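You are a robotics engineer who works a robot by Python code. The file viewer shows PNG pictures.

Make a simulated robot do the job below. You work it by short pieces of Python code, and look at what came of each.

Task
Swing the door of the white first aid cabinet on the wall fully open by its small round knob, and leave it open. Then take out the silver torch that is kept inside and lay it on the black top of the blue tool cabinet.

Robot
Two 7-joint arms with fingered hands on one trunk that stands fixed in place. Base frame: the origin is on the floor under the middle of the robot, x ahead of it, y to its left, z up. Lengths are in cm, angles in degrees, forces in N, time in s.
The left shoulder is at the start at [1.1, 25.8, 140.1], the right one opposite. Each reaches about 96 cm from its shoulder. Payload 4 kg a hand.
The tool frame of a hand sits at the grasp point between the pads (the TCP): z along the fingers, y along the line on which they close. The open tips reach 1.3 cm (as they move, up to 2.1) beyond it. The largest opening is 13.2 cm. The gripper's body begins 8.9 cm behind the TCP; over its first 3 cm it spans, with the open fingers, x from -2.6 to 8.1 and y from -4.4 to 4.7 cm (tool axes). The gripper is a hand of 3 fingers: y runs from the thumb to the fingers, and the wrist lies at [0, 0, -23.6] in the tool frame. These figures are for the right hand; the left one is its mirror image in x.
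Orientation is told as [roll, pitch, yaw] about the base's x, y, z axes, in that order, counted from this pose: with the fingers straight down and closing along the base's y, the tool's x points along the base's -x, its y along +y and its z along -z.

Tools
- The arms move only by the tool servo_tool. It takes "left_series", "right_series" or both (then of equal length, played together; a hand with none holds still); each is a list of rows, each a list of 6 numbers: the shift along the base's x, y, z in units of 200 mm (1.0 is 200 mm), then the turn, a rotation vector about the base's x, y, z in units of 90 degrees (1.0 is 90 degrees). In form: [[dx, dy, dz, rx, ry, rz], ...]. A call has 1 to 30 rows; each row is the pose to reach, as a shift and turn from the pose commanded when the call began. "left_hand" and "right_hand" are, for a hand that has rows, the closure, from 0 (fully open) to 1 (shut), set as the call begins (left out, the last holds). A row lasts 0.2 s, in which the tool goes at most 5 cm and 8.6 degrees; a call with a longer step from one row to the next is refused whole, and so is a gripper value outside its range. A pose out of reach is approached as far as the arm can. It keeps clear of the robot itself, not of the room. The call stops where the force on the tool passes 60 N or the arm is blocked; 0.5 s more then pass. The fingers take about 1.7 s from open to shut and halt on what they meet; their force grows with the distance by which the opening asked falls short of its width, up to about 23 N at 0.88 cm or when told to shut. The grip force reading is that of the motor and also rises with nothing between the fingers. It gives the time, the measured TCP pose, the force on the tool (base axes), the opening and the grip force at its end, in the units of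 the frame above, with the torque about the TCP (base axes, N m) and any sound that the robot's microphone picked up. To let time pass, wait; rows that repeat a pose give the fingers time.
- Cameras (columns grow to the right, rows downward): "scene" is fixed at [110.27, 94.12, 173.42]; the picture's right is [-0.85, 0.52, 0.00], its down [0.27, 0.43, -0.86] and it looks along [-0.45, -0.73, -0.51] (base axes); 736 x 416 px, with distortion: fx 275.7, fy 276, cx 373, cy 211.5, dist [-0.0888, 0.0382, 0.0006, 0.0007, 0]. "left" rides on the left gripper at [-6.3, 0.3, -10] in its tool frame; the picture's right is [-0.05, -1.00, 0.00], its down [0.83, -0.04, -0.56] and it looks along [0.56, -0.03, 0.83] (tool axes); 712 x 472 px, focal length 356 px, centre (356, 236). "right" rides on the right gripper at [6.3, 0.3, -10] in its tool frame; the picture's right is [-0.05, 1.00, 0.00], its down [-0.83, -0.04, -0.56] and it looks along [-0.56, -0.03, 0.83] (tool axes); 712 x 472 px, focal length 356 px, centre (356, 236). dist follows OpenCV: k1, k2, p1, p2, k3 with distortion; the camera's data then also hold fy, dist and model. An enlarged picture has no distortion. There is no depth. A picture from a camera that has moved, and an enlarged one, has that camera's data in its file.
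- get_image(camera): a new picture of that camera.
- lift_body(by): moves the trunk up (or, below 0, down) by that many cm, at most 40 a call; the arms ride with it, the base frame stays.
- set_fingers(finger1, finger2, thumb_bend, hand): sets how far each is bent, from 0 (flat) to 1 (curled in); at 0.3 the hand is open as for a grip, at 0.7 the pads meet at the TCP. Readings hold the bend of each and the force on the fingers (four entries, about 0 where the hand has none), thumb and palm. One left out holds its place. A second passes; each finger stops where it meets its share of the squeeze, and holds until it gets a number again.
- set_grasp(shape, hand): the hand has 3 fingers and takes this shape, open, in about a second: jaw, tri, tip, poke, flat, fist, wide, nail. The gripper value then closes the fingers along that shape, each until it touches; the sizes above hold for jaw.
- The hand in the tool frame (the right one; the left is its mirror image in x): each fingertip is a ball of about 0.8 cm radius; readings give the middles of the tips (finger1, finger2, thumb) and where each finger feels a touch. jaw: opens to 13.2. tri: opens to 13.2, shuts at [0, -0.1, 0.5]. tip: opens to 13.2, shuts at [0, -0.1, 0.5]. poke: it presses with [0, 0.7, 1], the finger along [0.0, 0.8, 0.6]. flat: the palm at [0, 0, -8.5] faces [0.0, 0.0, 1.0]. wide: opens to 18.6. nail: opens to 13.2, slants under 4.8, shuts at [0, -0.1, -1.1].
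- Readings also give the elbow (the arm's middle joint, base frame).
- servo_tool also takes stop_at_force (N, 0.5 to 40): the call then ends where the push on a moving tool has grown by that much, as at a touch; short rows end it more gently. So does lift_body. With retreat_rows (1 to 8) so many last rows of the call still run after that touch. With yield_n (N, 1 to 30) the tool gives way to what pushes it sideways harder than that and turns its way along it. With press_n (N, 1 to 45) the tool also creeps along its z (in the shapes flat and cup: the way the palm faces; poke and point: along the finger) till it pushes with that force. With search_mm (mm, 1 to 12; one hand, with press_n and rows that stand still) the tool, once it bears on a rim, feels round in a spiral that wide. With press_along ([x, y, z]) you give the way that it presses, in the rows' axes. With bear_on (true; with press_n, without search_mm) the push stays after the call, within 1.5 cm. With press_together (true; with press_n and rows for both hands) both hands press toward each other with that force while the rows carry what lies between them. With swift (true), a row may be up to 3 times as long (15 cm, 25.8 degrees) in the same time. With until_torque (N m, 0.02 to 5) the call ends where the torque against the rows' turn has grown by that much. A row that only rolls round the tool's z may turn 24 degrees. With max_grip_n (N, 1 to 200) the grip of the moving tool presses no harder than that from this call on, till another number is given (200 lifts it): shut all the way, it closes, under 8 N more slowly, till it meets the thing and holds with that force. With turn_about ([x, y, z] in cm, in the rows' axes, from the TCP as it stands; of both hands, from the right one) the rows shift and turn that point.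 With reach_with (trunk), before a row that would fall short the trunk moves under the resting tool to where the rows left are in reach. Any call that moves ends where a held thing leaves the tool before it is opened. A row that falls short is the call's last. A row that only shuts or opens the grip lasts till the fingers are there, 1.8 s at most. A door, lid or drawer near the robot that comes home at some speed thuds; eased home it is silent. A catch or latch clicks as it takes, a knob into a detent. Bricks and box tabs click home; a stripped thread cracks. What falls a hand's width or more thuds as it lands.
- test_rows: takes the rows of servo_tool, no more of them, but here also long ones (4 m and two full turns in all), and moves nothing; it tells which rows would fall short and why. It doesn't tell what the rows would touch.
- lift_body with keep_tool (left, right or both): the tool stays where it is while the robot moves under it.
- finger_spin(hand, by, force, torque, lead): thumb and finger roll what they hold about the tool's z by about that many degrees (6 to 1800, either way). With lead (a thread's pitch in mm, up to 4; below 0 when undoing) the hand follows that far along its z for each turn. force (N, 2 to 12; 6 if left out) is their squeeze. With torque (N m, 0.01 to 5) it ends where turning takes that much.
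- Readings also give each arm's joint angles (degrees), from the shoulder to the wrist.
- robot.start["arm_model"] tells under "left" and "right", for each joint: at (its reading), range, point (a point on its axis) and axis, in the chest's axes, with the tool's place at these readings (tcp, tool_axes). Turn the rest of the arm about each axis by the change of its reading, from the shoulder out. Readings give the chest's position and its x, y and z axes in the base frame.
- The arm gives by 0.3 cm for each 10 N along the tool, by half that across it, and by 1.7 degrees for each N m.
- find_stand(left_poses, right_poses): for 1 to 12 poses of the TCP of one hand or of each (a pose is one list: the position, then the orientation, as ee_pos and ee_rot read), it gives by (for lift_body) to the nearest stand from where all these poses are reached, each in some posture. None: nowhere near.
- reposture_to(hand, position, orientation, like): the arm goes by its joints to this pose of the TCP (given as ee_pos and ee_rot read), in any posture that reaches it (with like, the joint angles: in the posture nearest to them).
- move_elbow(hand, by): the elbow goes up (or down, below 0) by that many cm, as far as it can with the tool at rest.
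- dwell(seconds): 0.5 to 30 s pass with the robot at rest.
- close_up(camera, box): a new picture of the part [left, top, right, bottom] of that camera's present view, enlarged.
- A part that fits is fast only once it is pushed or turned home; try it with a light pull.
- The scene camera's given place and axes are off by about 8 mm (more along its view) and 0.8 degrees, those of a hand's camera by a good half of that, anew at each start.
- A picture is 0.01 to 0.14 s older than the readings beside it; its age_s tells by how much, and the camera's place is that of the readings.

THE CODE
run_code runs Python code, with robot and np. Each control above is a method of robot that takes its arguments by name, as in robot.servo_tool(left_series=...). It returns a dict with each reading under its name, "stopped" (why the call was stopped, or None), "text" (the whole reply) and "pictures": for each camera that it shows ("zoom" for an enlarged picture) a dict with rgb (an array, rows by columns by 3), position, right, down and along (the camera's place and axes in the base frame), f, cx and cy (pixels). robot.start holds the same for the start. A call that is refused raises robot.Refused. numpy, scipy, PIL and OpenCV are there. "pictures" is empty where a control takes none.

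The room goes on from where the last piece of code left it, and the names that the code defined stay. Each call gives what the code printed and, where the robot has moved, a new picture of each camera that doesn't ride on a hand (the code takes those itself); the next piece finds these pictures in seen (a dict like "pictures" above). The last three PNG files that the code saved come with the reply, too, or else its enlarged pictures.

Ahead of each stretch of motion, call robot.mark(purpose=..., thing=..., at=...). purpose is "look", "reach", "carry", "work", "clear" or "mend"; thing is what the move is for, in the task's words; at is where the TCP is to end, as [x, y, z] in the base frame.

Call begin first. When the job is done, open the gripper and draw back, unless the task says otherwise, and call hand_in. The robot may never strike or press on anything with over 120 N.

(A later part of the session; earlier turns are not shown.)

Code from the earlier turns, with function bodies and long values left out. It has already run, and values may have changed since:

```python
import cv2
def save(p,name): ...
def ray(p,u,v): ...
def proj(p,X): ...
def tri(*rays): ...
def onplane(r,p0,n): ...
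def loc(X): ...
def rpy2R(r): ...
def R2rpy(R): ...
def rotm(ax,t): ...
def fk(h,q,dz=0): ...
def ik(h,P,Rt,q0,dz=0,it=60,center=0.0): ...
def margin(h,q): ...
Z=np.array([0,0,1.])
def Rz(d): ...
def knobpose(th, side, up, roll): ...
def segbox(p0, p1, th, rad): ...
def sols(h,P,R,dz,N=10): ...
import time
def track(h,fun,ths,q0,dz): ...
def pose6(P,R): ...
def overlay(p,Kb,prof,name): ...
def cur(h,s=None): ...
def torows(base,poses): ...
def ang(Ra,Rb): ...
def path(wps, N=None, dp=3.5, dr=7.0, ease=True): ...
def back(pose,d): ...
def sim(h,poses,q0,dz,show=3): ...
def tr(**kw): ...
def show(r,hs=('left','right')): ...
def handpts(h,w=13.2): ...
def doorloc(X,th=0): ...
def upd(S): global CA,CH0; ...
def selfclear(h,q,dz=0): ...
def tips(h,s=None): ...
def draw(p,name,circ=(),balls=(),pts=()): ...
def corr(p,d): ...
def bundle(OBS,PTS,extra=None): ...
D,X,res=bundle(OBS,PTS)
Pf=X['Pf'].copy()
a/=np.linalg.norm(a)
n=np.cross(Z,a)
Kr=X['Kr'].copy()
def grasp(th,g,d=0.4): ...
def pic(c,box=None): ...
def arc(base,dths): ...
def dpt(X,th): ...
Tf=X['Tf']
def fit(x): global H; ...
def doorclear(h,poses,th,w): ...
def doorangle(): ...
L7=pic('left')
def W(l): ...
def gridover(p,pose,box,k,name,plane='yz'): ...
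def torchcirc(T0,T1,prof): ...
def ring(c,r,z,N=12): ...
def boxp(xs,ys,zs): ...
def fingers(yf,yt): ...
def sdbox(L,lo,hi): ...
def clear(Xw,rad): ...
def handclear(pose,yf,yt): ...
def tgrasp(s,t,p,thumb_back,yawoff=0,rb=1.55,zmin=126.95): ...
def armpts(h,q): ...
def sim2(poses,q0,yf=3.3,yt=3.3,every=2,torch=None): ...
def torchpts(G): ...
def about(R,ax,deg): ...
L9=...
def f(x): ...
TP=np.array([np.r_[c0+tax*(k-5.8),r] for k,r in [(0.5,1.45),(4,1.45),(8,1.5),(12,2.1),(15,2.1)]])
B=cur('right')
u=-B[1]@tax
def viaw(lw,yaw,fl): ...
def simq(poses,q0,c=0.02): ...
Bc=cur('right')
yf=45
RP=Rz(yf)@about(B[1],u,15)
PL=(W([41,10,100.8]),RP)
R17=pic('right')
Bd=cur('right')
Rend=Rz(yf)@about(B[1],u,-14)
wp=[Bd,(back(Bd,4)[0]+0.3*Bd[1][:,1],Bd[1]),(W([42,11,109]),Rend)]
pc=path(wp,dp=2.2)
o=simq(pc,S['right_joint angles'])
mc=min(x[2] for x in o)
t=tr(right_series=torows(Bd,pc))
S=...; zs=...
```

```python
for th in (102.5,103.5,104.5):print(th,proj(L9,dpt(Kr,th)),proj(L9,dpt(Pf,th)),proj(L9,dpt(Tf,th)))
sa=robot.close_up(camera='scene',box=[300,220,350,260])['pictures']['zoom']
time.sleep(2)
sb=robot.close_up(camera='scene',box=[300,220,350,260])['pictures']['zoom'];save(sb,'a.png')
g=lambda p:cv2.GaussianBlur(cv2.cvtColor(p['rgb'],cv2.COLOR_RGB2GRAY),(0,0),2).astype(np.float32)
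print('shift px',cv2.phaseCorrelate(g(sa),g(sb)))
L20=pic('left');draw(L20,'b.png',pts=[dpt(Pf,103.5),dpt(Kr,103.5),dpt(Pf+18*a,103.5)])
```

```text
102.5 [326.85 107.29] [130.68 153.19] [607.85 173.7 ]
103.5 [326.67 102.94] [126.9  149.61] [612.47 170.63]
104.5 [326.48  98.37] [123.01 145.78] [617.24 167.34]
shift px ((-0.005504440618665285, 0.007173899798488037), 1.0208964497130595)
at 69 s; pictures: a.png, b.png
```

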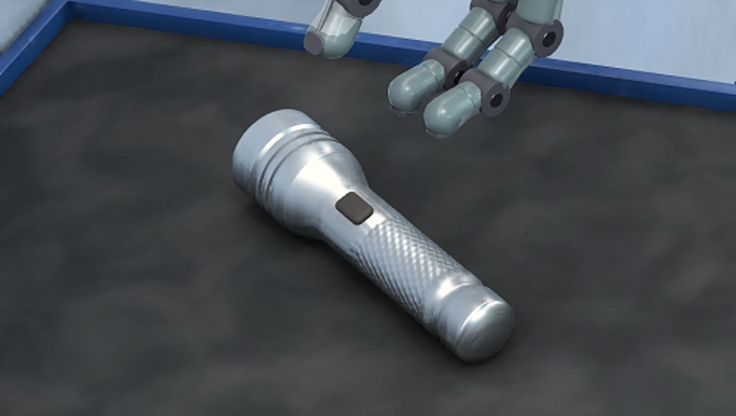

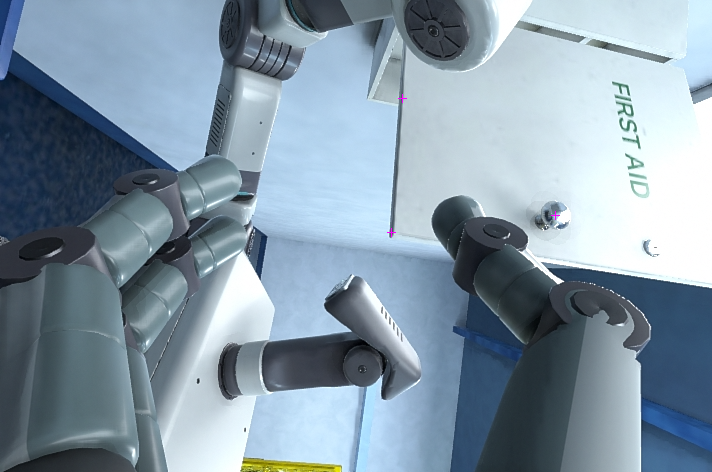

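Request:
hand_in()

```text
Handed in.
```

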